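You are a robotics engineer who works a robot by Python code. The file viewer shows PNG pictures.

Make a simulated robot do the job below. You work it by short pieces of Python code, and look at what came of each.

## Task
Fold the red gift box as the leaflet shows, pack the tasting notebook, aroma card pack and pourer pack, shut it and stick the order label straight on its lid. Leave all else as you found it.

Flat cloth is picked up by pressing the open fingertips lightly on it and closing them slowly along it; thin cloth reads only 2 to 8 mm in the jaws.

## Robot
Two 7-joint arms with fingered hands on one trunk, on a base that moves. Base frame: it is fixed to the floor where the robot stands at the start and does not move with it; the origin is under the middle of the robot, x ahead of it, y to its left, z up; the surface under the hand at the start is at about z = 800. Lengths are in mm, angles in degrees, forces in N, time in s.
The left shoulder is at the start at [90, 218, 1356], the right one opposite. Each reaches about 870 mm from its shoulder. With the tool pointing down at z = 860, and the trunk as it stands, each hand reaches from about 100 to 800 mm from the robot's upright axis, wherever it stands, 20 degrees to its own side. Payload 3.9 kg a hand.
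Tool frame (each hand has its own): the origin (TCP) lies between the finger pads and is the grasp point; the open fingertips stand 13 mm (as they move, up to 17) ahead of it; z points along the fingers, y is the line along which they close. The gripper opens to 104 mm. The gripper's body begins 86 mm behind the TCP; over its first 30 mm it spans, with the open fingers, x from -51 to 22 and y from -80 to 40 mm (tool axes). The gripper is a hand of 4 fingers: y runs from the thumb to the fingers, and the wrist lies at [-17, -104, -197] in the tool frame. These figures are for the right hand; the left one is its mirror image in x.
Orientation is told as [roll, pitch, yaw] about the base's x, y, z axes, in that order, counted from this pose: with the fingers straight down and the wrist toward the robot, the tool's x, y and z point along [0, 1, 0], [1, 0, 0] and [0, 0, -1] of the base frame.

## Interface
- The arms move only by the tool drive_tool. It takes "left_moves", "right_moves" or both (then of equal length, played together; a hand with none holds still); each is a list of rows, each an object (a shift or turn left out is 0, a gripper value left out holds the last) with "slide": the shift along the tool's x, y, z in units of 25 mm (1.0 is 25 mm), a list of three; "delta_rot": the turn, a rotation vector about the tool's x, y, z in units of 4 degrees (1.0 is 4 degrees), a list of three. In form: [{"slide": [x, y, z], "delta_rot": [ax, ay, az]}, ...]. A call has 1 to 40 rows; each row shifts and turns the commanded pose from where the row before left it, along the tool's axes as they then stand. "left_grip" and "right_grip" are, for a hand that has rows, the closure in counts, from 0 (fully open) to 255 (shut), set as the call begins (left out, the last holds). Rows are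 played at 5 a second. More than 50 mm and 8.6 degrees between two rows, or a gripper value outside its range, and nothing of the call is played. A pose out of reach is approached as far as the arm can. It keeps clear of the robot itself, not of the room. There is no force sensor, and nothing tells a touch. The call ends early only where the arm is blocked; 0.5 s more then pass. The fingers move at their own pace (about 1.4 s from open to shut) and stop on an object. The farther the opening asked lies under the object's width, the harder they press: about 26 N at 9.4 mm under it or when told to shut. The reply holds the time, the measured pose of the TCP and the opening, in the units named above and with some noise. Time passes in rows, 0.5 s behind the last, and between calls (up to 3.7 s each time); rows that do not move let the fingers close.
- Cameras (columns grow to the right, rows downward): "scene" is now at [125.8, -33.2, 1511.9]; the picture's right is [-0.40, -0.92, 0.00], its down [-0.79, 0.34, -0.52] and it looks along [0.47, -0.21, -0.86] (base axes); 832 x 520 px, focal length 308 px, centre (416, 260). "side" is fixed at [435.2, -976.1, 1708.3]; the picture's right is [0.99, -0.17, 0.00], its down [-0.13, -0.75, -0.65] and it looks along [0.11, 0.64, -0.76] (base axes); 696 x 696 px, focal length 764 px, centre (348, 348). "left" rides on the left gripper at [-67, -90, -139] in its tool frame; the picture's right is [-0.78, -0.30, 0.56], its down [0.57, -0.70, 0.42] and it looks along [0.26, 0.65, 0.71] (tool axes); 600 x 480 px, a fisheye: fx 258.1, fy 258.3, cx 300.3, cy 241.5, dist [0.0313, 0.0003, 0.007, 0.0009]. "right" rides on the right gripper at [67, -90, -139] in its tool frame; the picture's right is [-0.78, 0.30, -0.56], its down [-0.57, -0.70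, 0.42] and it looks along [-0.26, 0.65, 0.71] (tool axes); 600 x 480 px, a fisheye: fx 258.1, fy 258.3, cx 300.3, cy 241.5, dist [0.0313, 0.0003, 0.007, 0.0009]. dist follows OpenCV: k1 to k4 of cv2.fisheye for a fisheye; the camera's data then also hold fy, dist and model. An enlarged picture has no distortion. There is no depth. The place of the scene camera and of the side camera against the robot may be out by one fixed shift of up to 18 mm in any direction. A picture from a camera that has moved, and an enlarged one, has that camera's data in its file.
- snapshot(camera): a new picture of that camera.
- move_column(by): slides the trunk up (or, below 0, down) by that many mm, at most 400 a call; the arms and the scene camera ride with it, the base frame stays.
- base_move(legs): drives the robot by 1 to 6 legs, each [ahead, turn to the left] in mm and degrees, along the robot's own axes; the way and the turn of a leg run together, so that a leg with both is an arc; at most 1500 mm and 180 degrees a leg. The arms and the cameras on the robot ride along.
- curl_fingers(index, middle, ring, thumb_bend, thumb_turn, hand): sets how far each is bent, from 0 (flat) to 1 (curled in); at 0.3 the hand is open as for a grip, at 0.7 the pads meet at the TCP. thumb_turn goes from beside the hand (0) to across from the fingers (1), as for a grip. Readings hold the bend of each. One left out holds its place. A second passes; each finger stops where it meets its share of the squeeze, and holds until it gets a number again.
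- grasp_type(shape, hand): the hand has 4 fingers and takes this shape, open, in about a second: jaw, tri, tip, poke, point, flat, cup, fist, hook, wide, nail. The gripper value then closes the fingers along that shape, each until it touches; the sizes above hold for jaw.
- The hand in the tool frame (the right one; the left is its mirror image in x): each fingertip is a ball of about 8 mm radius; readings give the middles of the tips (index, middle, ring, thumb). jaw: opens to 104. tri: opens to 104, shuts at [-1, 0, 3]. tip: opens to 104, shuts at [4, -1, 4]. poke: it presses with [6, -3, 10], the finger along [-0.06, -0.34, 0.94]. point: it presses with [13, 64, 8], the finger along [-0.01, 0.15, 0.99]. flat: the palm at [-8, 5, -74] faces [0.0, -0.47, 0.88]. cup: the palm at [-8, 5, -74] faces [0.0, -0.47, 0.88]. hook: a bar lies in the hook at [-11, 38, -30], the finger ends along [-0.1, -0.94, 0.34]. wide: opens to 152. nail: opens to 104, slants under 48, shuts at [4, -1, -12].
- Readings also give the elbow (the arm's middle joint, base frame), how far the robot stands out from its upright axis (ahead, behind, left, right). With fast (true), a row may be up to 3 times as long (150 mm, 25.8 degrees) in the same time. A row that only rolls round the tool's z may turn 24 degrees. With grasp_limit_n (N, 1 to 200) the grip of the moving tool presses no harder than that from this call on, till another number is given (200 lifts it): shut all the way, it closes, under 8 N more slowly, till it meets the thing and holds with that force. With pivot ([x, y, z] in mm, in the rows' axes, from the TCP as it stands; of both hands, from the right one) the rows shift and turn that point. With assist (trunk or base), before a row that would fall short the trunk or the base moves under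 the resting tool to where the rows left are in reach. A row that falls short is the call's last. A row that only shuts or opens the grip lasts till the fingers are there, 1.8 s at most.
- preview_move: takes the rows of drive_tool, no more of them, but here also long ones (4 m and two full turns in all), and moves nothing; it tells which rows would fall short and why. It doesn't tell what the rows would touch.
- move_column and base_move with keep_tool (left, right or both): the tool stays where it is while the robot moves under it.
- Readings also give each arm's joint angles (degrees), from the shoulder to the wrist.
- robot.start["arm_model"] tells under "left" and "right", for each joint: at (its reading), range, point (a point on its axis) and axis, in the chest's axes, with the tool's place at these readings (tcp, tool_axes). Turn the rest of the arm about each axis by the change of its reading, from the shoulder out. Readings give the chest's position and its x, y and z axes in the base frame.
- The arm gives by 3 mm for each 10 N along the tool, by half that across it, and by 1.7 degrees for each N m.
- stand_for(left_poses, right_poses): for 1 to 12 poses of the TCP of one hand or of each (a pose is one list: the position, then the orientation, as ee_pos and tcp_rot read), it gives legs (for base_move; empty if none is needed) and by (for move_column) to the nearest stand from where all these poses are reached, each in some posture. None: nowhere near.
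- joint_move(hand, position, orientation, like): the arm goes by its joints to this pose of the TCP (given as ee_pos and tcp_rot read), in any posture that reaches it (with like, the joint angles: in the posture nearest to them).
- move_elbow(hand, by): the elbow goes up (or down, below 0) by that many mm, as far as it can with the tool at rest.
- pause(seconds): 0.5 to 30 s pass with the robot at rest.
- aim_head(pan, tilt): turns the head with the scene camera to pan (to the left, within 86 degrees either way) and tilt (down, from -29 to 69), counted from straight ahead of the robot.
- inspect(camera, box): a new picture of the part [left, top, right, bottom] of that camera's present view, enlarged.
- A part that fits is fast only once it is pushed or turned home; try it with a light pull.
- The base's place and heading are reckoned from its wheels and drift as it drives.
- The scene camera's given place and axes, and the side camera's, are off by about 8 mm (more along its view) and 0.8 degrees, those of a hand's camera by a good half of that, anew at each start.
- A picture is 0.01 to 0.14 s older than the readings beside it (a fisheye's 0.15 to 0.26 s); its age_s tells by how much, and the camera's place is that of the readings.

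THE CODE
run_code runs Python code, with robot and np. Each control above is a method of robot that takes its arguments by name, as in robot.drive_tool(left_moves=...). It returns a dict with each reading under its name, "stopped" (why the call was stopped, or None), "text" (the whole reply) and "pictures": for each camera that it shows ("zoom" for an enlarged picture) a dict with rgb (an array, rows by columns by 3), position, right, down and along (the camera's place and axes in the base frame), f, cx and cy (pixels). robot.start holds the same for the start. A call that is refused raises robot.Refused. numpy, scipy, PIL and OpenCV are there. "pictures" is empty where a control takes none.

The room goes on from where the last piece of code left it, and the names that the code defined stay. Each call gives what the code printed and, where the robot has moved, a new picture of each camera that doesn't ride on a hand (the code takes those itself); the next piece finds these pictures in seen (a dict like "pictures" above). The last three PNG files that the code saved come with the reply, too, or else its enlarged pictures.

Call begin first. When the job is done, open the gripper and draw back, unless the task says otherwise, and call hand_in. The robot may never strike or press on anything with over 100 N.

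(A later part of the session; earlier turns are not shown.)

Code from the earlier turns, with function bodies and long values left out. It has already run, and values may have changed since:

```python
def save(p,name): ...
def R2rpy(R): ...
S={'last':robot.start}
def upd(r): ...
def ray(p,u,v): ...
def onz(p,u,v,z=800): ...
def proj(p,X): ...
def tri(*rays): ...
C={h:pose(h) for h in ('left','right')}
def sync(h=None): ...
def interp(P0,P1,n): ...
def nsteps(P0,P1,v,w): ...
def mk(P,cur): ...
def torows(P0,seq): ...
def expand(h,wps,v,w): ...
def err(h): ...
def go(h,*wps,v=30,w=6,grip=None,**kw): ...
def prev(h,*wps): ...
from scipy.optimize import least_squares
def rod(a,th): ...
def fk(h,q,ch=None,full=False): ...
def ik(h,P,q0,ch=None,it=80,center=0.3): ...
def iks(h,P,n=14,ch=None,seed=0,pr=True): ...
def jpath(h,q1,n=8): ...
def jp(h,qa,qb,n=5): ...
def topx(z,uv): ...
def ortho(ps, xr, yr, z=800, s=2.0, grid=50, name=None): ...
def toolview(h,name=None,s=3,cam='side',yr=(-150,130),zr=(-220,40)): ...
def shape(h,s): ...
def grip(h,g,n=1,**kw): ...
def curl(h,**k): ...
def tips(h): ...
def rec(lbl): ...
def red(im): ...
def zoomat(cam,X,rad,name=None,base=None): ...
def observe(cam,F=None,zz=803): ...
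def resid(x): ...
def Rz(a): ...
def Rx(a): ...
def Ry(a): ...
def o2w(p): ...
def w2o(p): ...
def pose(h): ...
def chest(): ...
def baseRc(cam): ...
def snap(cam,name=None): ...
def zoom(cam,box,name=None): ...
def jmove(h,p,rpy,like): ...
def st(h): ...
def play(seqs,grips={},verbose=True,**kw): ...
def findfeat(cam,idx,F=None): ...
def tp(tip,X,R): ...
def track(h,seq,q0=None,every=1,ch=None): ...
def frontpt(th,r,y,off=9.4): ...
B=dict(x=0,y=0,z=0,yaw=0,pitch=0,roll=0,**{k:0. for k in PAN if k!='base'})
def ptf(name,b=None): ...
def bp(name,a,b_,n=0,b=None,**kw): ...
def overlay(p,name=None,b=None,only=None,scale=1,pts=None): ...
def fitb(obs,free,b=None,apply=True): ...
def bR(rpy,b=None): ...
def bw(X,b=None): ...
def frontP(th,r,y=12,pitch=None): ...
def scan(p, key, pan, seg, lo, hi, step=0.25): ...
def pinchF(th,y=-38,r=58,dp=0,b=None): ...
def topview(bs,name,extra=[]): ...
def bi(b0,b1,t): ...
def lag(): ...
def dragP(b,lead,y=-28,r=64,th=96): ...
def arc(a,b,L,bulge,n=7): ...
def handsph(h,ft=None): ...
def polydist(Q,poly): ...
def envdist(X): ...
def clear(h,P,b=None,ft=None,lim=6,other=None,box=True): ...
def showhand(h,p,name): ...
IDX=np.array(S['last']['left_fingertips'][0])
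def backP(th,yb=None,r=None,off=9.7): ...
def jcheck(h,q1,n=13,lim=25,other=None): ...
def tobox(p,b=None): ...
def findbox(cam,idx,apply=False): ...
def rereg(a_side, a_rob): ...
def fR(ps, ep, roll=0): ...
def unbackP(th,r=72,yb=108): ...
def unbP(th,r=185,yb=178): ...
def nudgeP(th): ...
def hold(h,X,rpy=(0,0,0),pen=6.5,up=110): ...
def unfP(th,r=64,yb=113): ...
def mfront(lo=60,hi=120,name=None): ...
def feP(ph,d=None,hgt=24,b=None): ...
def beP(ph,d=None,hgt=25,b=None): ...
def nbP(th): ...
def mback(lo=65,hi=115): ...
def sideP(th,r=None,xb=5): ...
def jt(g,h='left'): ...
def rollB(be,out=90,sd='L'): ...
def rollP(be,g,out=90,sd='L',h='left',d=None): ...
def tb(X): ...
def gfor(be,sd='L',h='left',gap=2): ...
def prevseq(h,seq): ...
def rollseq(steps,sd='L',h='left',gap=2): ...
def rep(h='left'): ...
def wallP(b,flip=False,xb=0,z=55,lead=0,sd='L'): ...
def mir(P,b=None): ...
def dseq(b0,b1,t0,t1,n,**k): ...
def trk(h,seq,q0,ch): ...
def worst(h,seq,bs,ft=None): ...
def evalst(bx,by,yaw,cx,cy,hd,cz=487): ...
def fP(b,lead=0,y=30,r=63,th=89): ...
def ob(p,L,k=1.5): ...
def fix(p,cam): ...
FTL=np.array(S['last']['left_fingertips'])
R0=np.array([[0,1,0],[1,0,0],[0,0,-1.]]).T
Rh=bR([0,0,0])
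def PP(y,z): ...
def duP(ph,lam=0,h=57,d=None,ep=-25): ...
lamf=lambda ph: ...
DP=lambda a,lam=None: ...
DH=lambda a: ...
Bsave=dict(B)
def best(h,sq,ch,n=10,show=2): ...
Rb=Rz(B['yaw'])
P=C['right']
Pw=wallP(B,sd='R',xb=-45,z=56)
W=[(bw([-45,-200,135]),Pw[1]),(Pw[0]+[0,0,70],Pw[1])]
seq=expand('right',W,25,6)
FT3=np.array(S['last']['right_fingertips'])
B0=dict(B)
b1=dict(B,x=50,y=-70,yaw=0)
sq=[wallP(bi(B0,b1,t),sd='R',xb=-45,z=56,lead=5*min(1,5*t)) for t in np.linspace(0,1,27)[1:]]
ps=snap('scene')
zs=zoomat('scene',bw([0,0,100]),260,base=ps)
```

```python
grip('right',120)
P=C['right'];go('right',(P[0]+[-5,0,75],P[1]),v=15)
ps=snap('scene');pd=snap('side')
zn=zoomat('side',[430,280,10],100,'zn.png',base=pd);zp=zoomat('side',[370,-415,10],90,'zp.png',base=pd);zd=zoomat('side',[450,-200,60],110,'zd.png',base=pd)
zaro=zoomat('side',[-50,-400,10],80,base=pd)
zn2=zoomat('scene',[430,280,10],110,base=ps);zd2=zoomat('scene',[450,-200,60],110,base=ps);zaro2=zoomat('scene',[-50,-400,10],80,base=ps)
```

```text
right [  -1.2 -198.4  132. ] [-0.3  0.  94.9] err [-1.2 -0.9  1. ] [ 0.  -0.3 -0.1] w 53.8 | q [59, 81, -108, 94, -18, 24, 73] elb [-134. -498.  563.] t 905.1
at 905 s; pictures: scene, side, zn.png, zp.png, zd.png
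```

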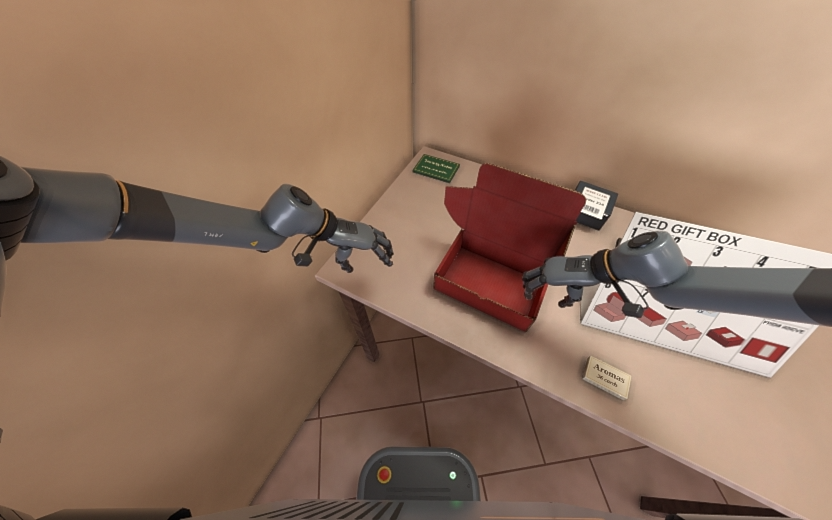

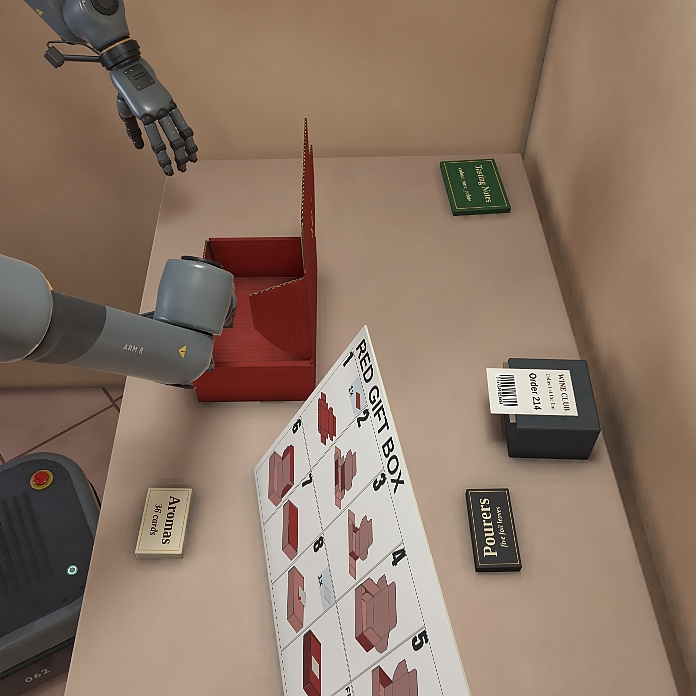

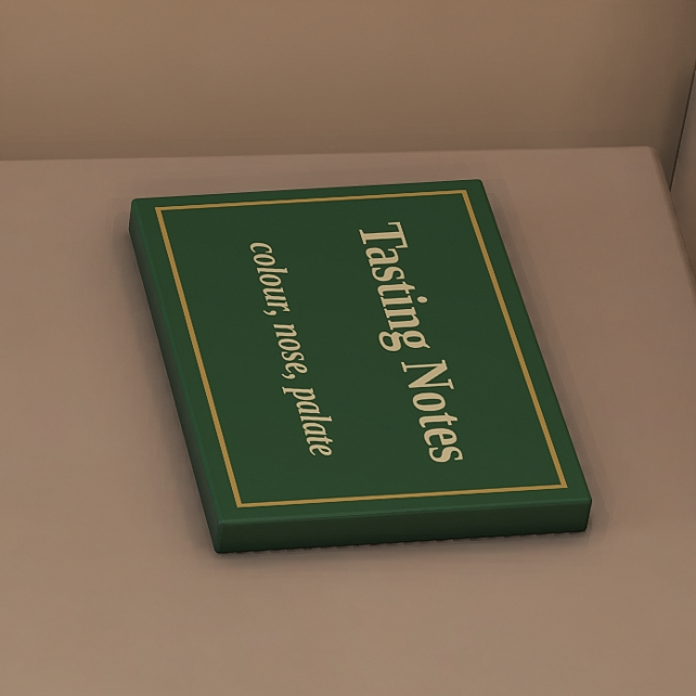

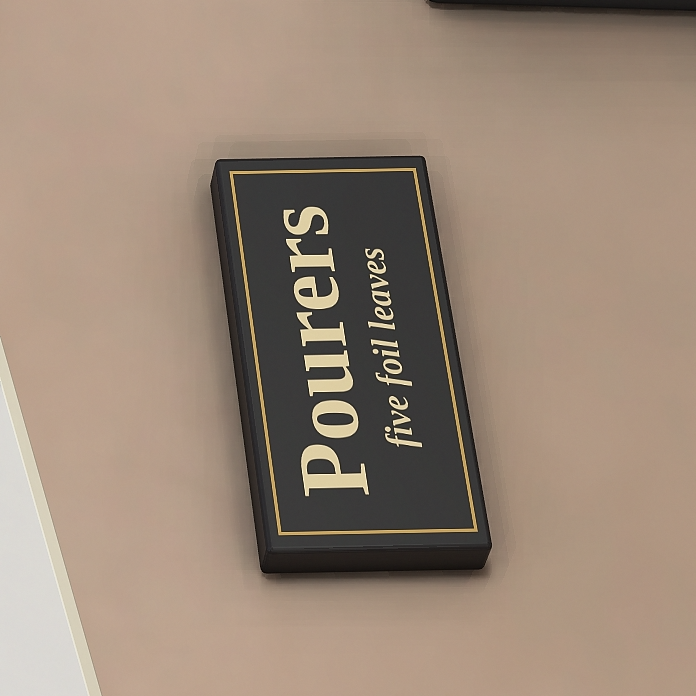

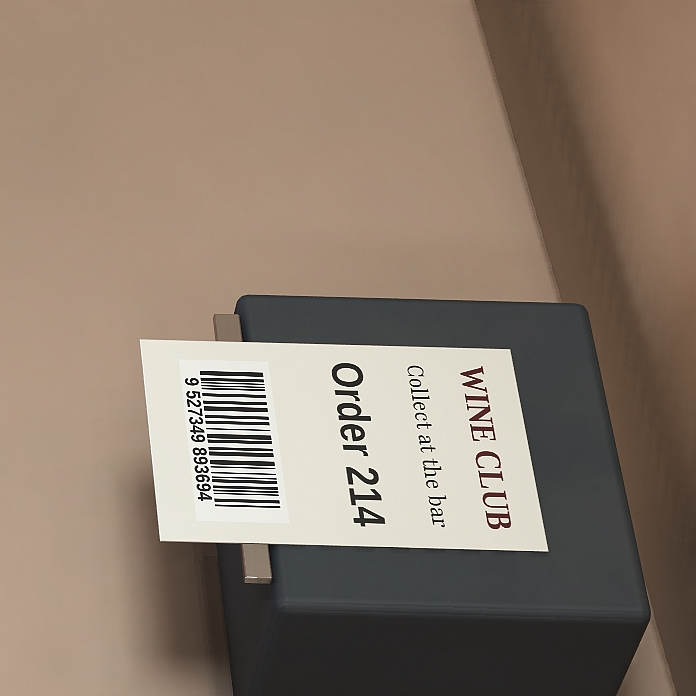

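```python
save(zaro,'a1.png');save(zaro2,'a2.png');save(zn2,'a3.png')
def boxfit(obs,x0):
    # obs: (pic,(u,v),(sx,sy,sz)) corners of a cuboid; x0: cx,cy,yaw,lx,ly,h
    rays=[ray(p,*uv) for p,uv,_ in obs]
    def f(x): return np.concatenate([np.cross(np.array([x[0],x[1],0])+Rz(x[2])@np.array([c[0]*x[3]/2,c[1]*x[4]/2,c[2]*x[5]])-o,d) for (o,d),(_,_,c) in zip(rays,obs)])
    so=least_squares(f,np.array(x0,float));print(so.x.round(1),'res',np.linalg.norm(so.fun.reshape(-1,3),axis=1).round(1));return so.x
oN=[(zn,(132,199),(-1,1,1)),(zn,(482,179),(1,1,1)),(zn,(593,501),(1,-1,1)),(zn,(220,523),(-1,-1,1)),(zn,(216,554),(-1,-1,0)),(zn,(586,532),(1,-1,0)),(zn,(128,231),(-1,1,0))]
NB=boxfit(oN,[430,280,3,105,147,14])
oP=[(zp,(215,159),(-1,1,1)),(zp,(425,155),(1,1,1)),(zp,(493,545),(1,-1,1)),(zp,(267,550),(-1,-1,1)),(zp,(261,574),(-1,-1,0)),(zp,(485,570),(1,-1,0))]
PO=boxfit(oP,[370,-415,0,57,110,14])
```

```text
[431.5 280.7   4.1 104.8 147.2  11.3] res [0.1 0.1 0.2 0.1 0.2 0.1 0.2]
[ 369.2 -415.5    0.2   56.1  109.3   14.2] res [0.  0.1 0.2 0.2 0.1 0.3]
at 905 s; pictures: a1.png, a2.png, a3.png
```

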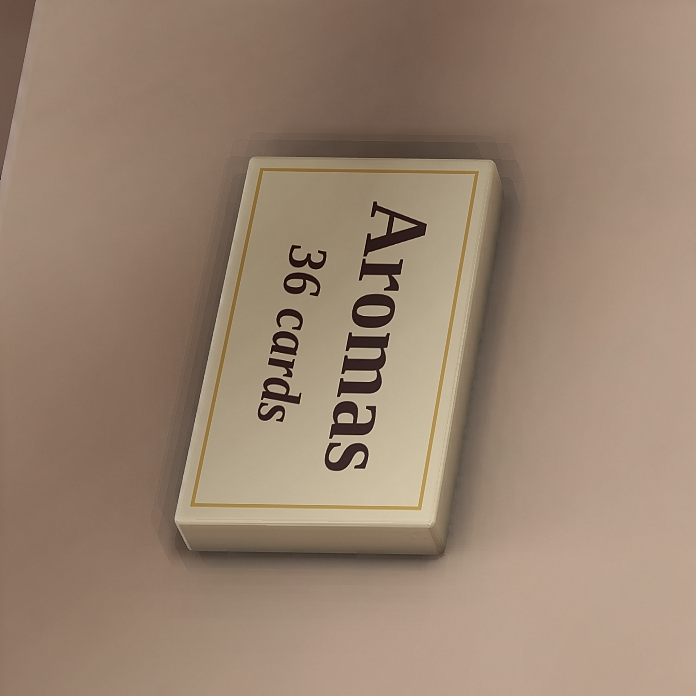

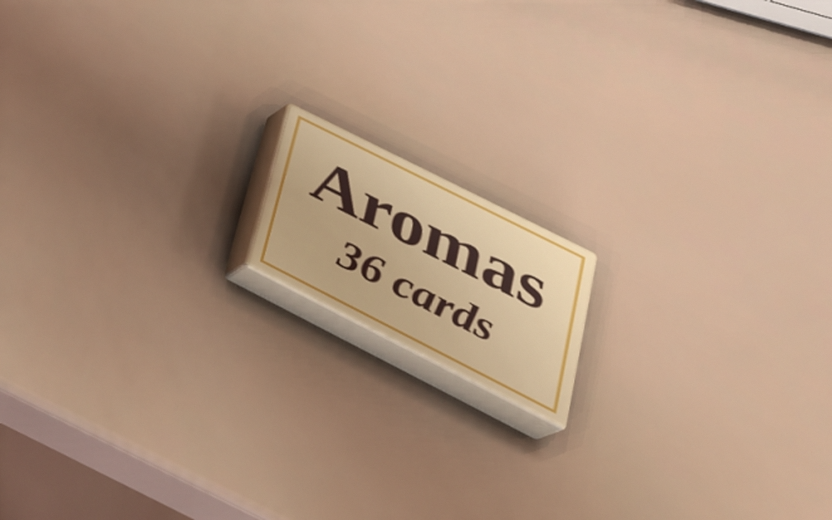

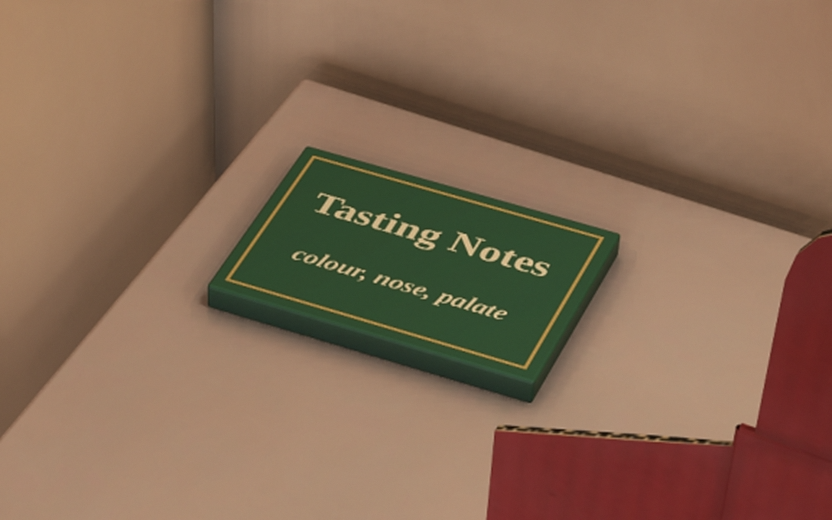

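```python
oA=[(zaro,(249,156),(-1,1,1)),(zaro,(495,160),(1,1,1)),(zaro,(433,528),(1,-1,1)),(zaro,(174,522),(-1,-1,1)),(zaro,(188,551),(-1,-1,0)),(zaro,(442,557),(1,-1,0))]
AR=boxfit(oA,[-50,-400,0,60,92,16])
boxfit([(zaro2,(289,104),(1,1,1)),(zaro2,(598,255),(1,-1,1)),(zaro2,(566,428),(-1,-1,1)),(zaro2,(243,264),(-1,1,1)),(zaro2,(226,278),(-1,1,0)),(zaro2,(535,440),(-1,-1,0))],AR)
boxfit([(zn2,(308,146),(1,1,1)),(zn2,(620,234),(1,-1,1)),(zn2,(533,380),(-1,-1,1)),(zn2,(207,286),(-1,1,1)),(zn2,(208,307),(-1,1,0)),(zn2,(531,403),(-1,-1,0))],NB)
save(zd2,'zd2.png')
r=upd(robot.base_move(legs=[[0,-28],[130,0]],keep_tool='both'));print(r['stopped']);sync();st('left');st('right');print(chest()[0],R2rpy(chest()[1]@R0))
```

```text
[ -52.  -398.5   -2.1   57.8   92.1   14.9] res [0.3 0.1 0.3 0.3 0.2 0.4]
[ -52.5 -397.8   -1.9   57.1   91.8   15.4] res [0.2 0.3 0.4 0.8 0.6 0.4]
[431.  283.2   4.1 104.3 147.3  11.3] res [0.5 0.3 0.8 0.6 0.2 0.2]
None
left [-130.4  198.9  149.1] [  0.3  -0.2 -45.3] err [0. 0. 0.] [0. 0. 0.] w 77.8 | q [27, 115, -95, 132, 56, 11, -2] elb [-347.  319.  658.] t 912.9
right [  -2.  -201.4  132.4] [ 0.2  0.  94.5] err [0. 0. 0.] [0. 0. 0.] w 53.8 | q [78, 49, -119, 96, -31, 18, 90] elb [ -85. -542.  551.] t 912.9
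[-423.9 -177.5  565.8] [-0.   0.  -0.4]
at 913 s; pictures: scene, side, zd2.png
```

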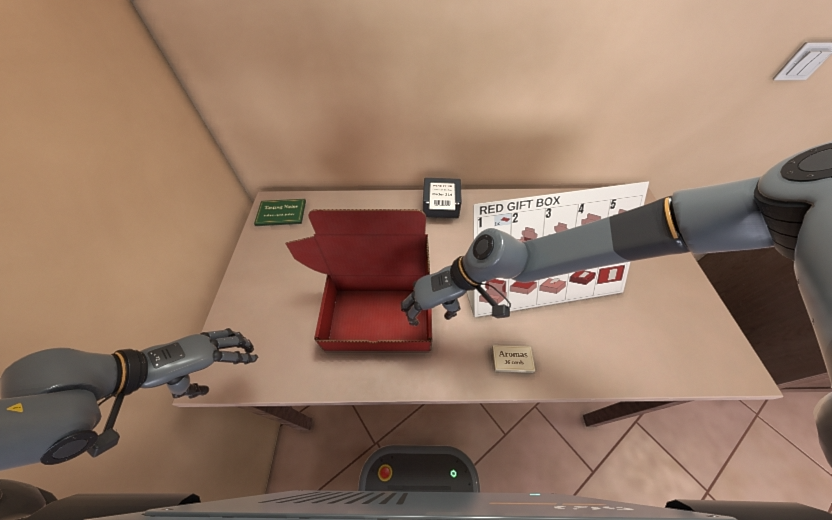

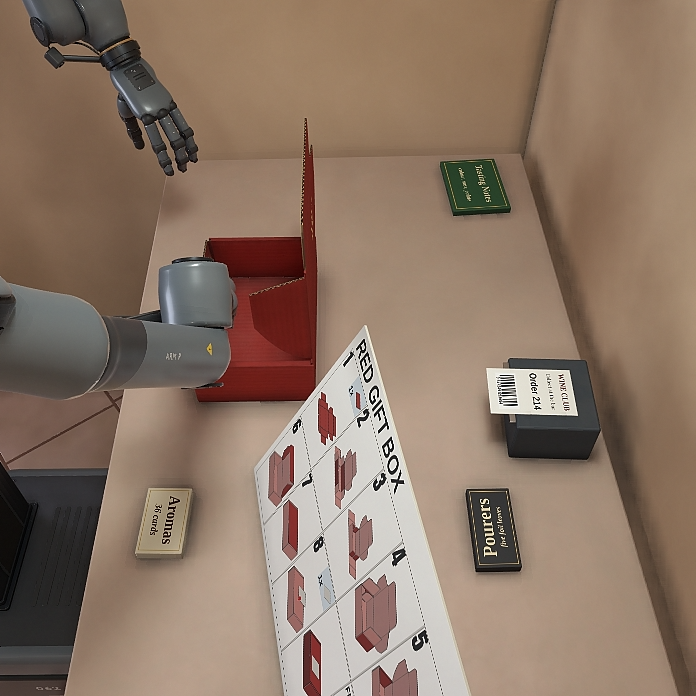

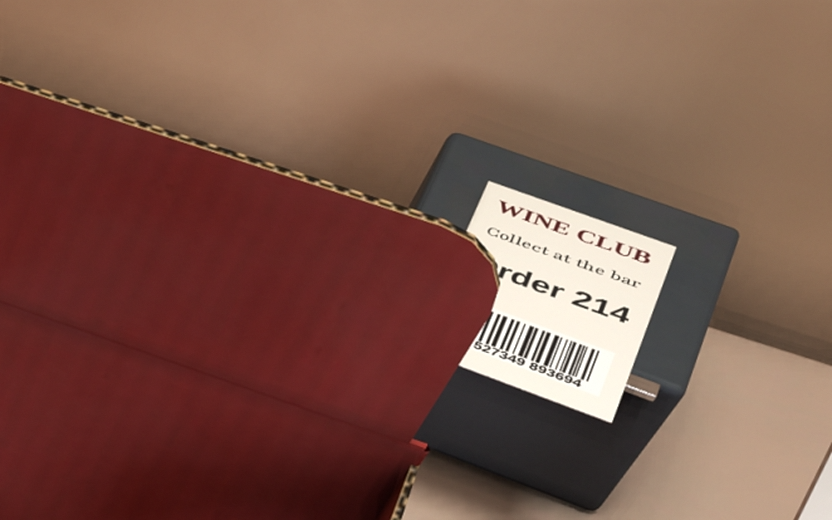

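```python
for a,b in (((511,349),(488,181)),((549,551),(676,246)),((160,541),(612,422)),((586,304),(452,132)),((651,618),(740,230)),((275,608),(684,392))):
    print(tri(ray(zd,*a),ray(zd2,*b)))
W=[([0,230,170],[0,0,-60]),([90,215,170],[0,0,-80])]
seq=expand('left',W,30,6);q=track('left',seq,every=3);print([c for c in [clear('left',s,ft=FTL,lim=30) for s in seq] if c])
ch=(np.array([-270,-177,470.]),Rz(0))
print(ik('left',seq[-1],q,ch)[:3])
```

```text
(array([ 494.9, -211.9,   74.8]), [0.167495610956981, 0.16749561095705334])
(array([ 490.7, -288.3,   75.3]), [0.3315684202398797, 0.33156842023989647])
(array([ 376. , -282.3,   75.2]), [0.34587162964227974, 0.3458716296421515])
(array([ 523.2, -192.3,   72. ]), [0.11668341969452564, 0.11668341969441103])
(array([ 516.4, -310.9,   73. ]), [0.42933441986866133, 0.42933441986854687])
(array([ 407.3, -305.1,   73.7]), [0.9535423653581298, 0.9535423653579332])
0 [ 18. 112. -85. 125.  31.  14.  22.] e0 mg19 el [-340.  323.  650.] wr [-162.  294.  350.]
3 [ 18. 102. -71. 101. -15.  30.  66.] e0 mg43 el [-318.  332.  603.] wr [-69. 321. 362.]
6 [ 29.  87. -68.  80. -33.  49.  75.] e0 mg60 el [-269.  325.  546.] wr [ 25. 326. 367.]
8 [ 38.  76. -69.  64. -40.  62.  72.] e0 mg53 el [-223.  304.  513.] wr [ 88. 321. 367.]
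[{'mid/duL': 29, 'ring/duL': 26, 'ringtip/duL': 30}]
(array([ 12.2, 116.3, -57.6, 108.1, -20.2,  50.6,  60.5]), np.float64(0.0), 30.727064472304377)
at 913 s; pictures: none, as the robot has not moved
```

```python
go('left',([0,230,170],[0,0,-60]),([70,235,150],[0,0,-75]))
P=C['right'];W=[([25,-130,150],[0,0,50])]
seq=expand('right',W,25,6);print([c for c in [clear('right',s,ft=FT3,lim=15) for s in seq] if c]);track('right',seq,every=3)
```

```text
left [ 70.5 235.  149.9] [ -0.    0.2 -75. ] err [ 0.5  0.  -0.1] [ 0.2  0.1 -0. ] w 77.8 | q [42, 80, -84, 68, -27, 54, 66] elb [-229.  310.  532.] t 915.1
[{'palm/duR': 14}, {'palm/duR': 14}]
0 [  79.   48. -120.   97.  -32.   13.   97.] e0 mg27 el [ -83. -538.  557.] wr [  17. -297.  331.]
3 [  86.   43. -127.  103.  -18.   -5.  104.] e0 mg20 el [ -67. -509.  580.] wr [  -4. -270.  338.]
6 [  81.   42. -120.  110.   10.  -26.   87.] e0 mg27 el [ -68. -508.  556.] wr [ -23. -235.  344.]
7 [  75.   42. -113.  111.   15.  -34.   81.] e0 mg33 el [ -75. -515.  529.] wr [ -29. -221.  347.]
at 915 s; pictures: scene, side
```

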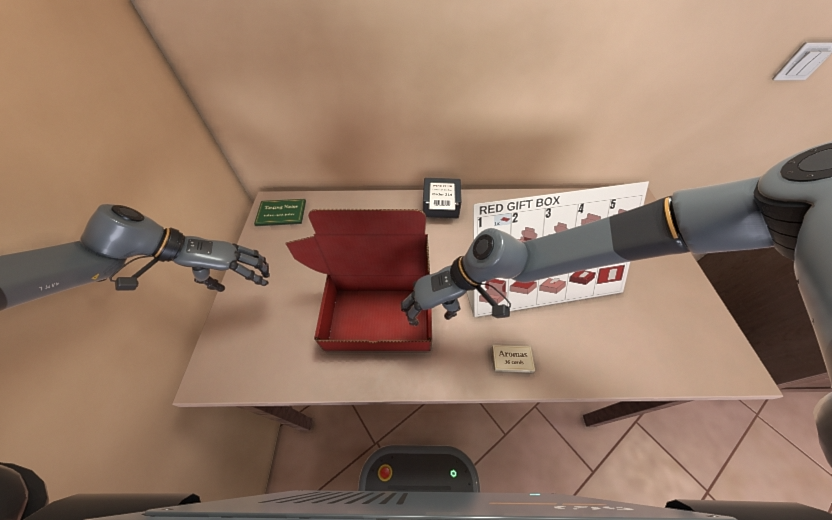

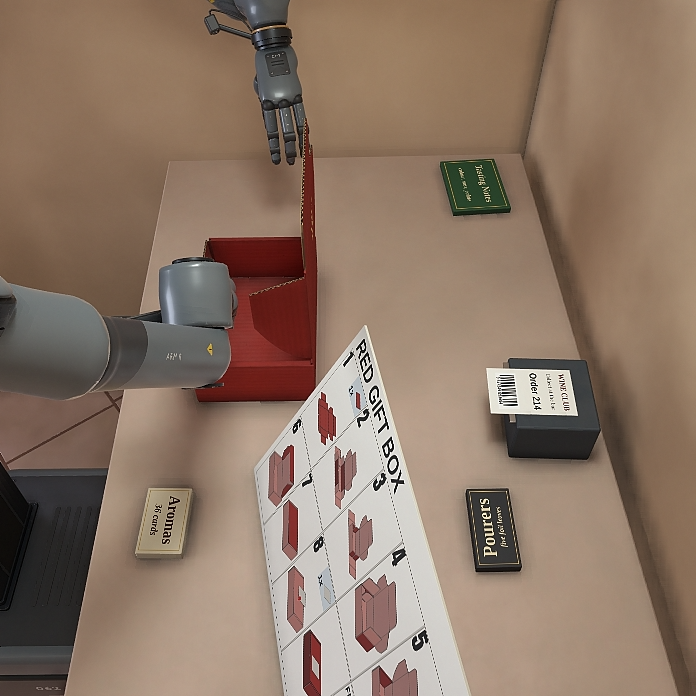

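```python
go('right',([25,-130,150],[0,0,60]),(bw([-20,40,135]),[0,0,50]))
shape('right','jaw');curl('right',index=0.3,middle=0.3,ring=0.3,thumb_bend=0.5)
shape('left','point');curl('left',index=0.0)
r=upd(robot.base_move(legs=[[150,0]],keep_tool='both'));print(r['stopped']);sync();st('left');st('right');print(chest()[0],R2rpy(chest()[1]@R0))
upd(robot.aim_head(pan=15,tilt=62))
ps=snap('scene');zs=zoomat('scene',bw([40,40,100]),230,base=ps);overlay(zs,'zo.png',scale=1.5,pts=np.vstack([tips('left'),tips('right')]))
z2=zoomat('side',bw([40,60,130]),260);overlay(z2,'z2o.png',scale=1.5,pts=np.vstack([tips('left'),tips('right')]))
```

```text
right [ 31.5 -31.4 134.3] [-0.2  0.  49.9] err [ 1.5 -1.4 -0.7] [-0.1 -0.2 -0.1] w 53.8 | q [98, 13, -132, 93, 9, -24, 124] elb [ -49. -348.  591.] t 917.7
None
left [ 71.1 235.2 148.6] [ -0.2   0.2 -74.7] err [0. 0. 0.] [0. 0. 0.] w 52.6 | q [26, 102, -85, 98, -16, 40, 49] elb [-163.  330.  608.] t 926.1
right [ 31.6 -28.9 133.8] [-0.2  0.  50.2] err [0. 0. 0.] [0. 0. 0.] w 79.5 | q [98, 7, -131, 113, 8, -47, 130] elb [  96. -320.  593.] t 926.1
[-270.2 -179.   571.7] [-0.   0.  -0.2]
at 927 s; pictures: scene, side, zo.png, z2o.png
```

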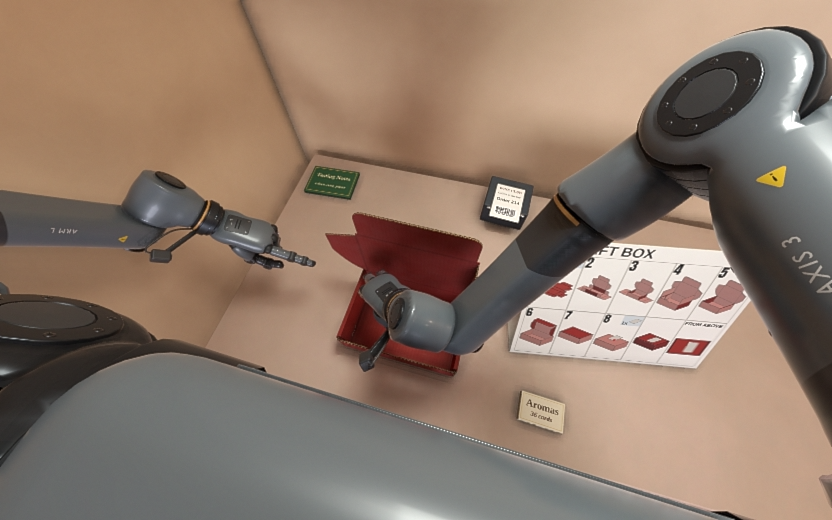

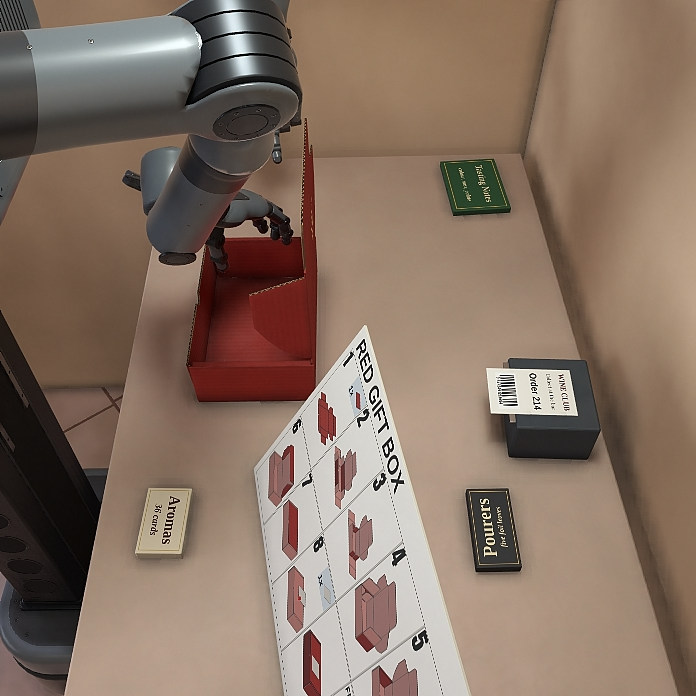

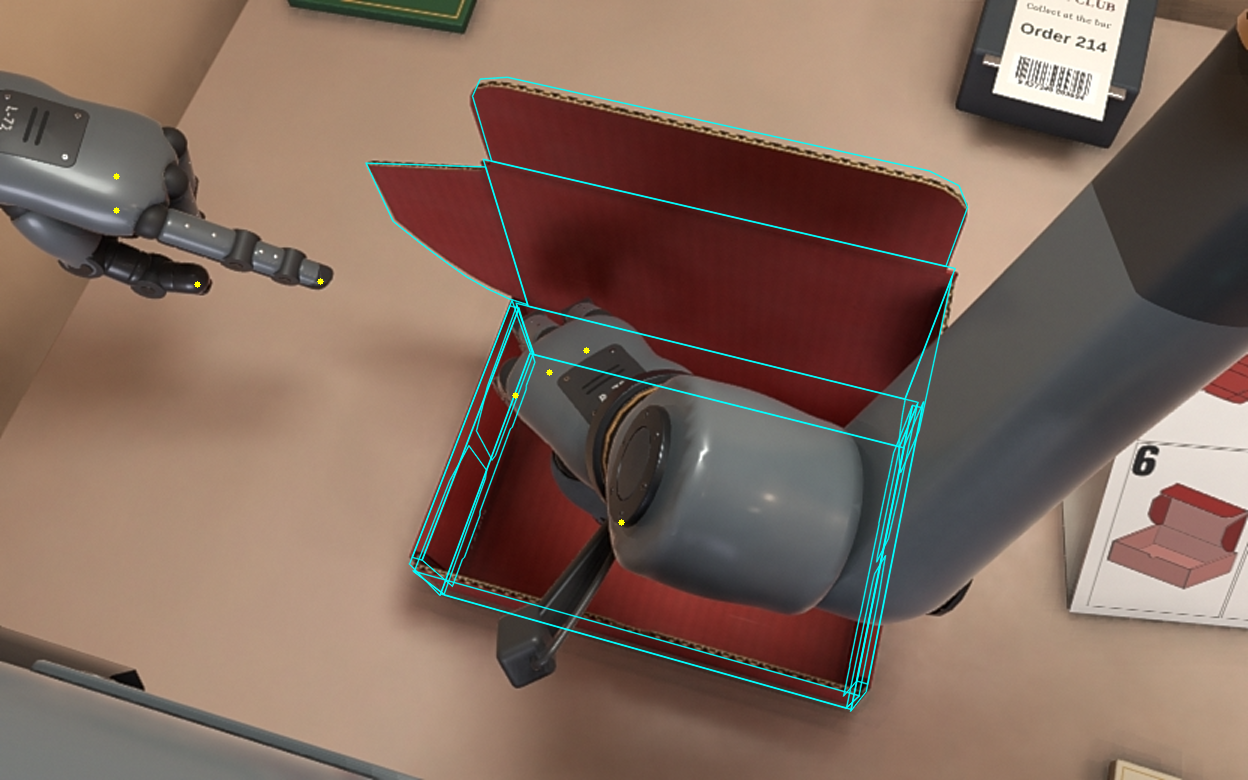

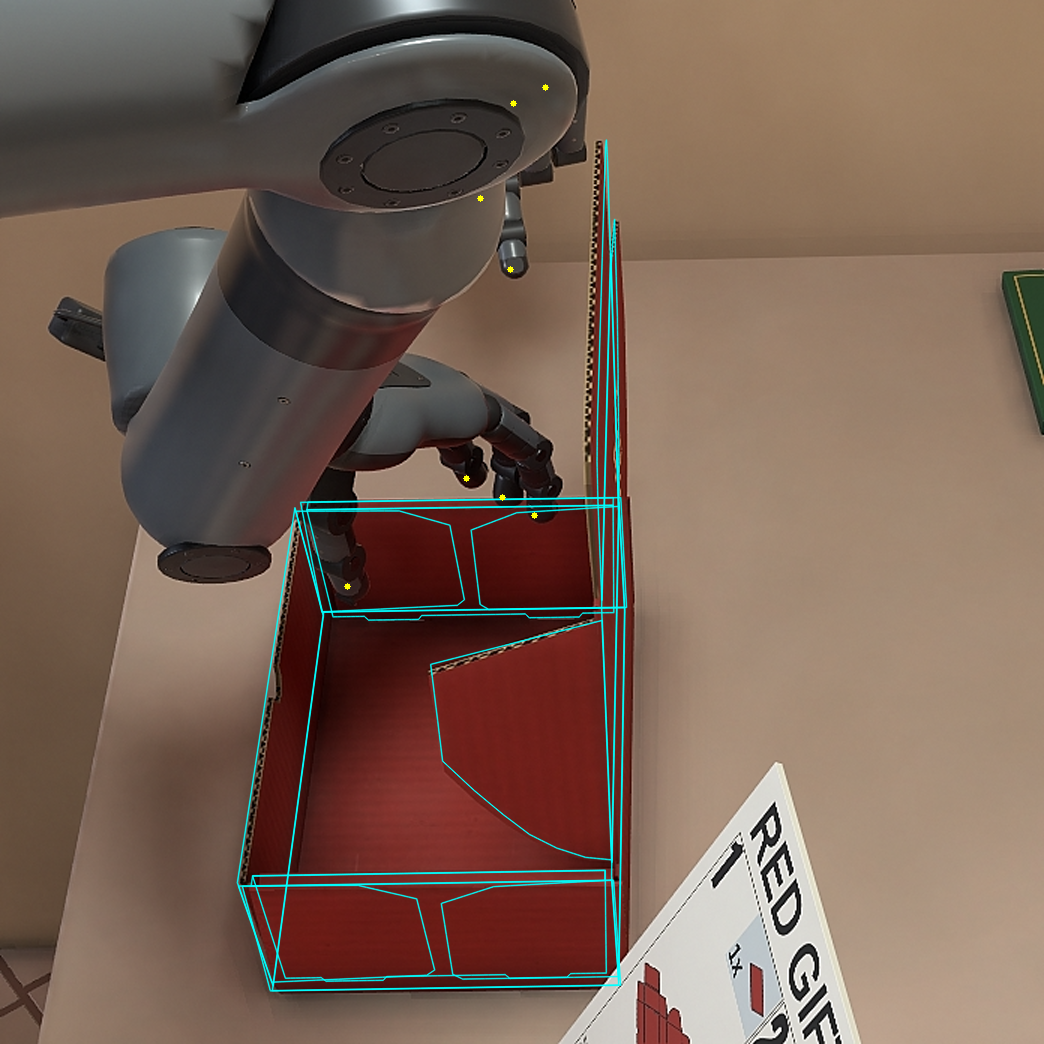

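```python
B.update(x=52.5,y=-71,yaw=0,lid=0.7)
r=upd(robot.move_elbow(hand='right',by=-220));sync('right');st('right')
Rh=bR([0,0,35])
sq=expand('right',[(bw([-15,48,130]),Rh),(bw([-15,48,13]),Rh)],25,6);track('right',sq,every=2)
FTH=np.array(S['last']['right_fingertips']);print([clear('right',s,ft=FTH,lim=10) for s in sq])
```

```text
right [ 31.9 -31.  132.8] [-0.2  0.  50.2] err [0. 0. 0.] [0. 0. 0.] w 79.5 | q [44, 23, -98, 113, 4, -63, 68] elb [  10. -465.  375.] t 929.1
0 [ 38.  21. -95. 111.   0. -67.  68.] e0 mg33 el [ -12. -460.  353.] wr [ -28. -114.  328.]
2 [ 29.  16. -89. 108.  -7. -74.  68.] e0 mg36 el [ -55. -443.  321.] wr [-38. -97. 327.]
4 [ 21.  14. -87.  99. -12. -67.  65.] e0 mg37 el [ -90. -439.  303.] wr [-38. -97. 280.]
6 [ 15.  11. -85.  89. -17. -59.  64.] e0 mg34 el [-119. -428.  292.] wr [-38. -97. 233.]
7 [ 13.  10. -84.  84. -20. -55.  64.] e0 mg33 el [-131. -420.  289.] wr [-38. -97. 210.]
[{}, {}, {}, {}, {}, {}, {}, {'idxtip/table': 1, 'midtip/table': 0, 'ringtip/table': 3, 'thtip/table': 2, 'idxtip/base': -1, 'midtip/base': -3, 'ringtip/base': 1, 'thtip/base': 0}]
at 929 s; pictures: scene, side
```

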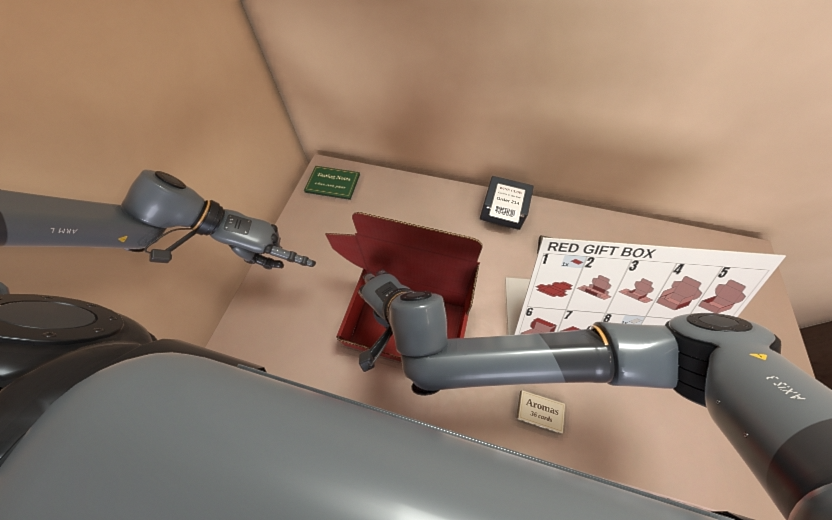

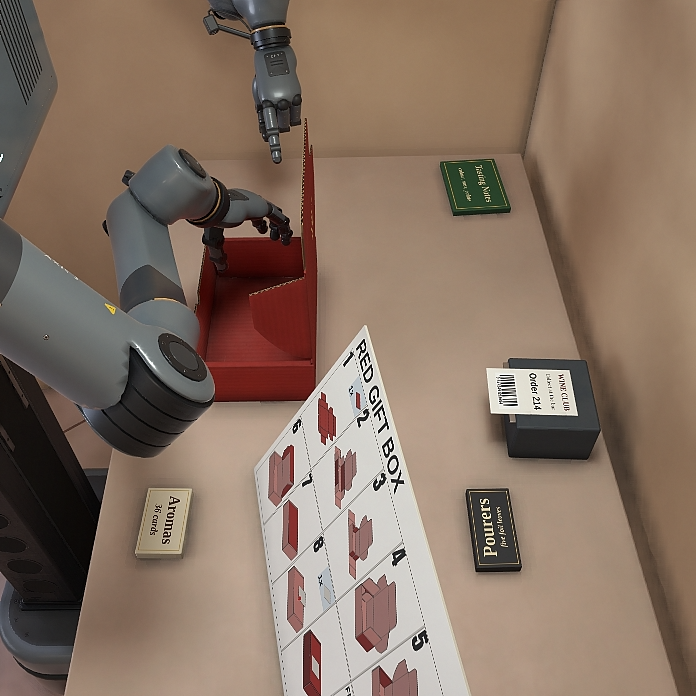

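```python
go('right',(bw([-15,48,130]),Rh),(bw([-15,48,28]),Rh),v=20)
r=upd(robot.move_column(by=-90,keep_tool='both'));sync();st('left');st('right')
go('right',(bw([-15,48,24]),Rh),v=10,verbose=False);go('right',(bw([-15,48,7.5]),Rh),v=5,grasp_limit_n=30)
FTP=np.array(S['last']['left_fingertips']);print(FTP)
def DL(a,lam=None):
    return duP(a,(lamf(a) if lam is None else lam)+0.7,h=float(np.interp(a,[40,90],[60,80])),d=float(np.interp(a,[40,90],[46,50])),ep=-30)
Pa=DL(-25)
W=[(Pa[0]+[-60,55,0],DL(60)[1]),(Pa[0]+[0,35,0],Pa[1]),Pa]
seq=expand('left',W,25,6);seq2=[DL(a) for a in range(-20,116,5)]
track('left',seq+seq2,every=4);print([c for c in [clear('left',s,ft=FTP,lim=12) for s in seq] if c])
for a in range(0,121,30): print(a,clear('left',DL(a),b=dict(B,duL=a,lid=lamf(a)),ft=FTP,other=('right',pose('right'),FTH),lim=10),{k:v for k,v in clear('right',pose('right'),b=dict(B,duL=a,lid=lamf(a)+5),ft=FTH,lim=15).items() if k.endswith(('duL','duR','lid','tuck'))})
prevseq('left',seq+seq2[:40-len(seq)])
```

```text
right [ 37.2 -22.3  30. ] [ 0.   0.  34.9] err [-0.3  0.7  2. ] [ 0.   0.  -0.1] w 79.5 | q [34, 14, -101, 90, -9, -60, 84] elb [ -36. -428.  332.] t 931.3
left [ 71.  233.8 148.7] [ -0.1   0.2 -74.7] err [0. 0. 0.] [0. 0. 0.] w 52.6 | q [30, 115, -82, 108, -18, 46, 56] elb [-195.  316.  581.] t 933.4
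right [ 37.6 -21.8  30.4] [ 0.   0.  34.9] err [0. 0. 0.] [0. 0. 0.] w 79.5 | q [38, 17, -96, 107, -2, -72, 79] elb [ -13. -442.  261.] t 933.4
right [ 37.7 -22.   15.4] [ 0.3  0.1 34.8] err [0.2 1.  7.9] [ 0.2  0.3 -0.2] w 80.9 | q [37, 17, -97, 104, -4, -70, 79] elb [ -20. -439.  256.] t 935.1
[[-17.   97.5 -27. ]
 [ 11.1  -7.2 -55.7]
 [ 29.7  -9.5 -60.8]
 [-18.4  30.3 -26.1]]
0 [ 28. 109. -77. 101. -21.  52.  56.] e0 mg38 el [-176.  323.  557.] wr [ 87. 342. 334.]
4 [ 33.  83. -69.  71. -36.  78.  51.] e0 mg37 el [-103.  316.  450.] wr [198. 342. 284.]
8 [ 51.  58. -78.  37. -46. 100.  37.] e0 mg15 el [  3. 241. 400.] wr [316. 300. 271.]
12 [ 50.  61. -78.  47. -45.  94.  42.] e0 mg21 el [ -6. 252. 407.] wr [309. 270. 271.]
16 [ 47.  66. -77.  54. -44.  92.  44.] e0 mg23 el [-25. 270. 415.] wr [287. 277. 271.]
20 [ 41.  73. -74.  64. -42.  85.  46.] e0 mg30 el [-58. 293. 425.] wr [248. 288. 267.]
24 [ 36.  78. -71.  72. -40.  80.  49.] e0 mg35 el [-84. 307. 434.] wr [216. 292. 267.]
28 [ 30.  83. -67.  81. -38.  74.  53.] e0 mg41 el [-109.  318.  449.] wr [188. 291. 276.]
32 [ 24.  88. -63.  89. -34.  67.  56.] e0 mg48 el [-133.  326.  467.] wr [158. 286. 287.]
36 [ 18.  92. -59.  97. -31.  59.  59.] e0 mg47 el [-151.  330.  481.] wr [131. 275. 290.]
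38 [ 15.  94. -58. 100. -29.  54.  60.] e0 mg44 el [-158.  331.  486.] wr [119. 269. 290.]
[{'idx/duL': 7, 'idxtip/duL': 7}, {'idx/duL': 1, 'idxtip/duL': -2}, {'idx/duL': 10, 'idxtip/duL': 5}]
0 {'idx/duL': 3, 'idxtip/duL': -1} {}
30 {'idx/duL': 8, 'idxtip/duL': -1} {}
60 {'idx/duL': 7, 'idxtip/duL': -1} {}
90 {'idx/duL': 7, 'idxtip/duL': -1} {}
120 {'idx/duL': 6, 'idxtip/duL': 0} {}
['every row is in reach', 'left fingertips at the last pose, as now bent (base frame): [[481.0, -65.0, 968.0], [525.0, 38.0, 974.0], [545.0, 39.0, 978.0], [490.0, 1.0, 953.0]]']
at 935 s; pictures: scene, side
```

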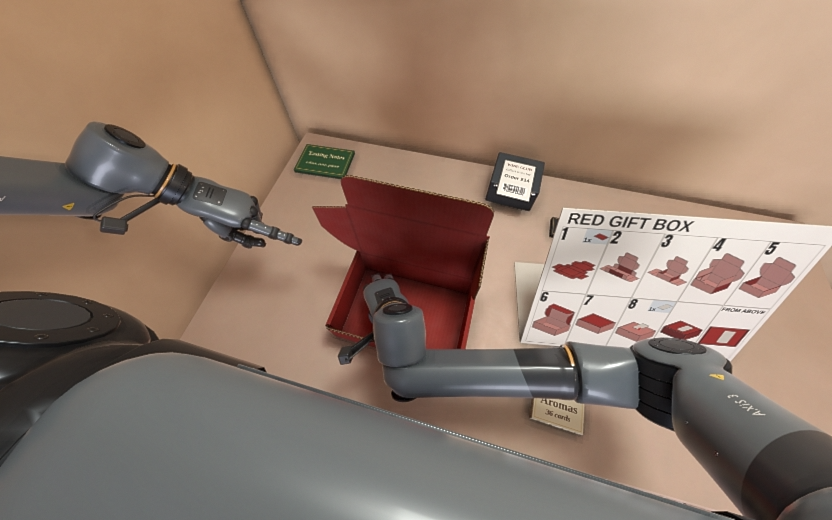

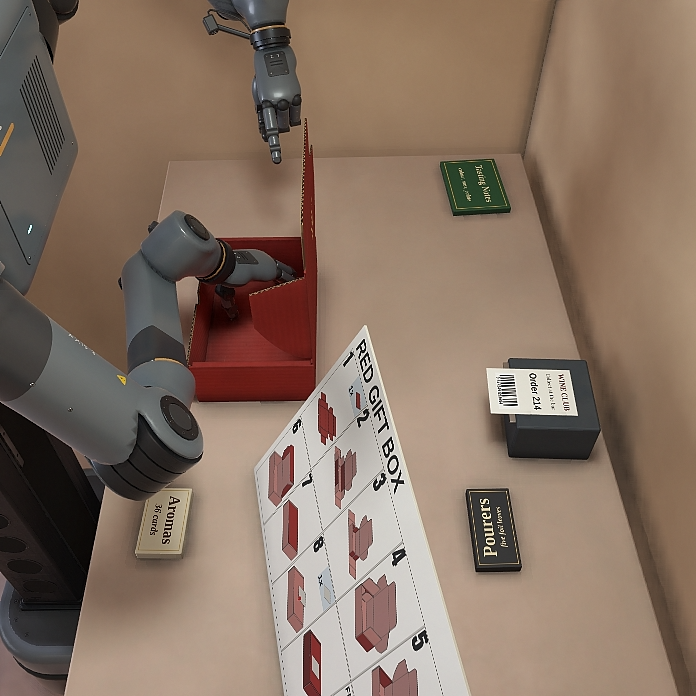

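```python
W=[tp(IDX,[110,155,143],DL(40)[1]),tp(IDX,[175,150,143],Pa[1]),Pa]
seq=expand('left',W,22,6);cl=[c for c in [clear('left',s,ft=FTP,lim=12) for s in seq] if c];print(cl);track('left',seq,every=4)
assert not cl
play({'left':seq})
play({'left':[DL(a) for a in range(-20,46,5)]})
ps=snap('scene');za=zoomat('scene',bw([50,120,150]),130,base=ps);overlay(za,'za.png',b=dict(B,duL=45,lid=10.7),only=['duL','lid','back','tuck','base'])
pl=snap('left');overlay(pl,'l.png',b=dict(B,duL=45,lid=10.7),only=['duL','lid','back'])
```

```text
[]
0 [ 28. 109. -77. 101. -21.  52.  55.] e0 mg38 el [-178.  323.  560.] wr [ 83. 344. 335.]
4 [ 31.  86. -68.  73. -35.  78.  50.] e0 mg37 el [-116.  322.  463.] wr [181. 357. 292.]
8 [ 45.  65. -75.  43. -44.  97.  38.] e0 mg18 el [-28. 269. 408.] wr [279. 343. 271.]
12 [ 51.  57. -79.  38. -45.  98.  39.] e0 mg17 el [  5. 240. 402.] wr [320. 286. 271.]
13 [ 51.  59. -78.  45. -44.  95.  42.] e0 mg20 el [  0. 246. 405.] wr [316. 265. 271.]
left [226.2 153.2 100.8] [  -0.1  -11.7 -122. ] err [0.3 0.4 0.7] [ 0.3 -0.1 -0. ] w 52.6 | q [53, 60, -82, 46, -42, 94, 42] elb [  2. 249. 410.] t 938.5
left [147.9 167.   96.5] [   0.1  -12.  -111.1] err [-0.4  1.9  0.6] [-0.  -0.1  0.4] w 45.9 | q [40, 79, -78, 74, -36, 78, 48] elb [-81. 310. 444.] t 941.8
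at 942 s; pictures: scene, side, za.png, l.png
```

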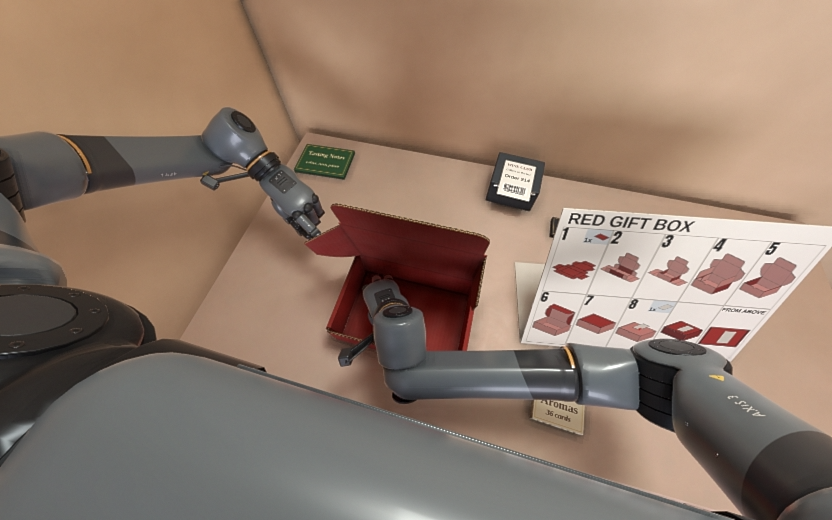

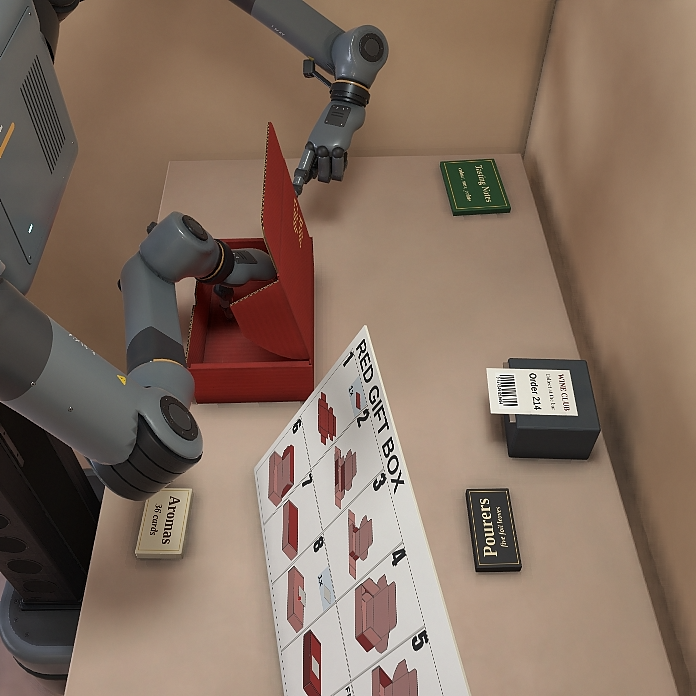

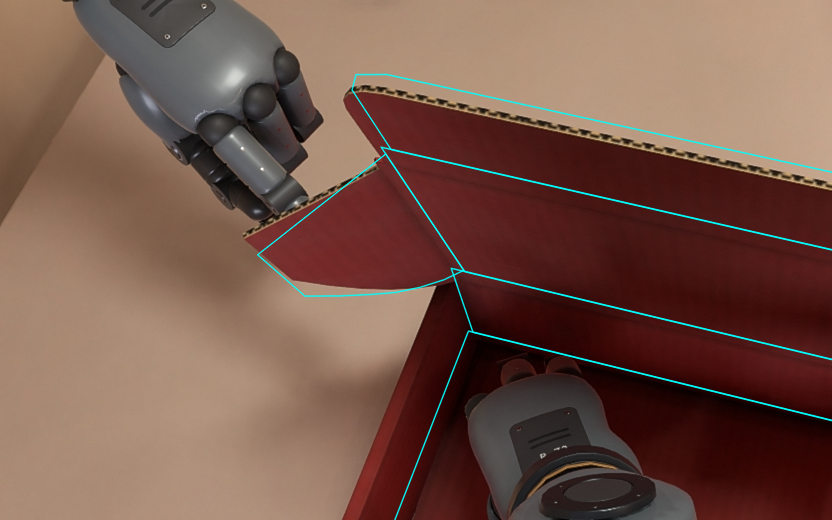

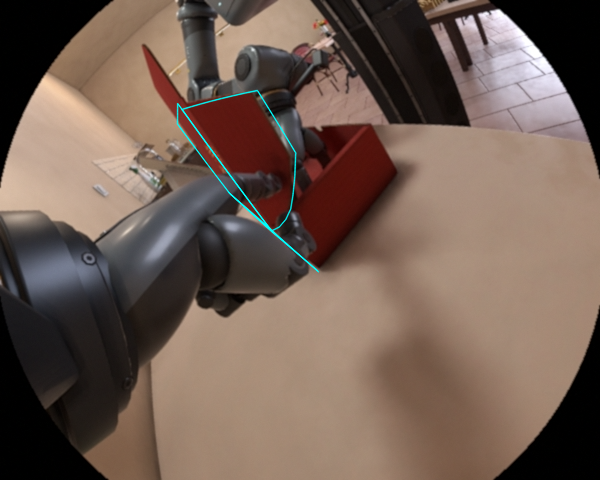

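```python
B['x']-=2.5
play({'left':[DL(a) for a in range(50,86,5)]});assert np.linalg.norm(err('left')[0])<5
play({'left':[DL(a) for a in (90,95,100,105,110,114)]})
ps=snap('scene');za=zoomat('scene',bw([50,120,150]),130,base=ps);overlay(za,'za.png',b=dict(B,duL=120),only=['duL','lid','back','tuck','base'])
upd(robot.pause(seconds=4))
play({'left':[DL(a,0) for a in (105,95,85,75,65)]})
upd(robot.pause(seconds=1))
ps=snap('scene');za=zoomat('scene',bw([50,120,150]),130,base=ps);overlay(za,'za2.png',b=dict(B,duL=90),only=['duL','lid','back','tuck','base'])
z2=zoomat('side',bw([40,0,130]),200);overlay(z2,'z2o.png',b=dict(B,duL=90),scale=1.5)
```

```text
left [113.5 148.  117.9] [  0.  -11.7 -99.6] err [-1.7  0.3  1.7] [ 0.3 -0.1  0.1] w 45.6 | q [33, 92, -75, 92, -30, 64, 53] elb [-127.  327.  486.] t 943.8
left [ 99.1 127.9 121.1] [  0.2 -11.9 -90.1] err [-1.8  1.6  1.9] [ 0.1 -0.2 -0.1] w 45.2 | q [28, 97, -74, 102, -24, 53, 55] elb [-146.  327.  507.] t 945.3
left [135.2 158.1 109.9] [   0.   -12.3 -106.3] err [-0.4 -0.4  0.6] [-0.3  0.1  0. ] w 51.0 | q [36, 85, -75, 81, -34, 73, 51] elb [-99. 318. 461.] t 950.7
at 952 s; pictures: scene, side, za.png, za2.png, z2o.png
```

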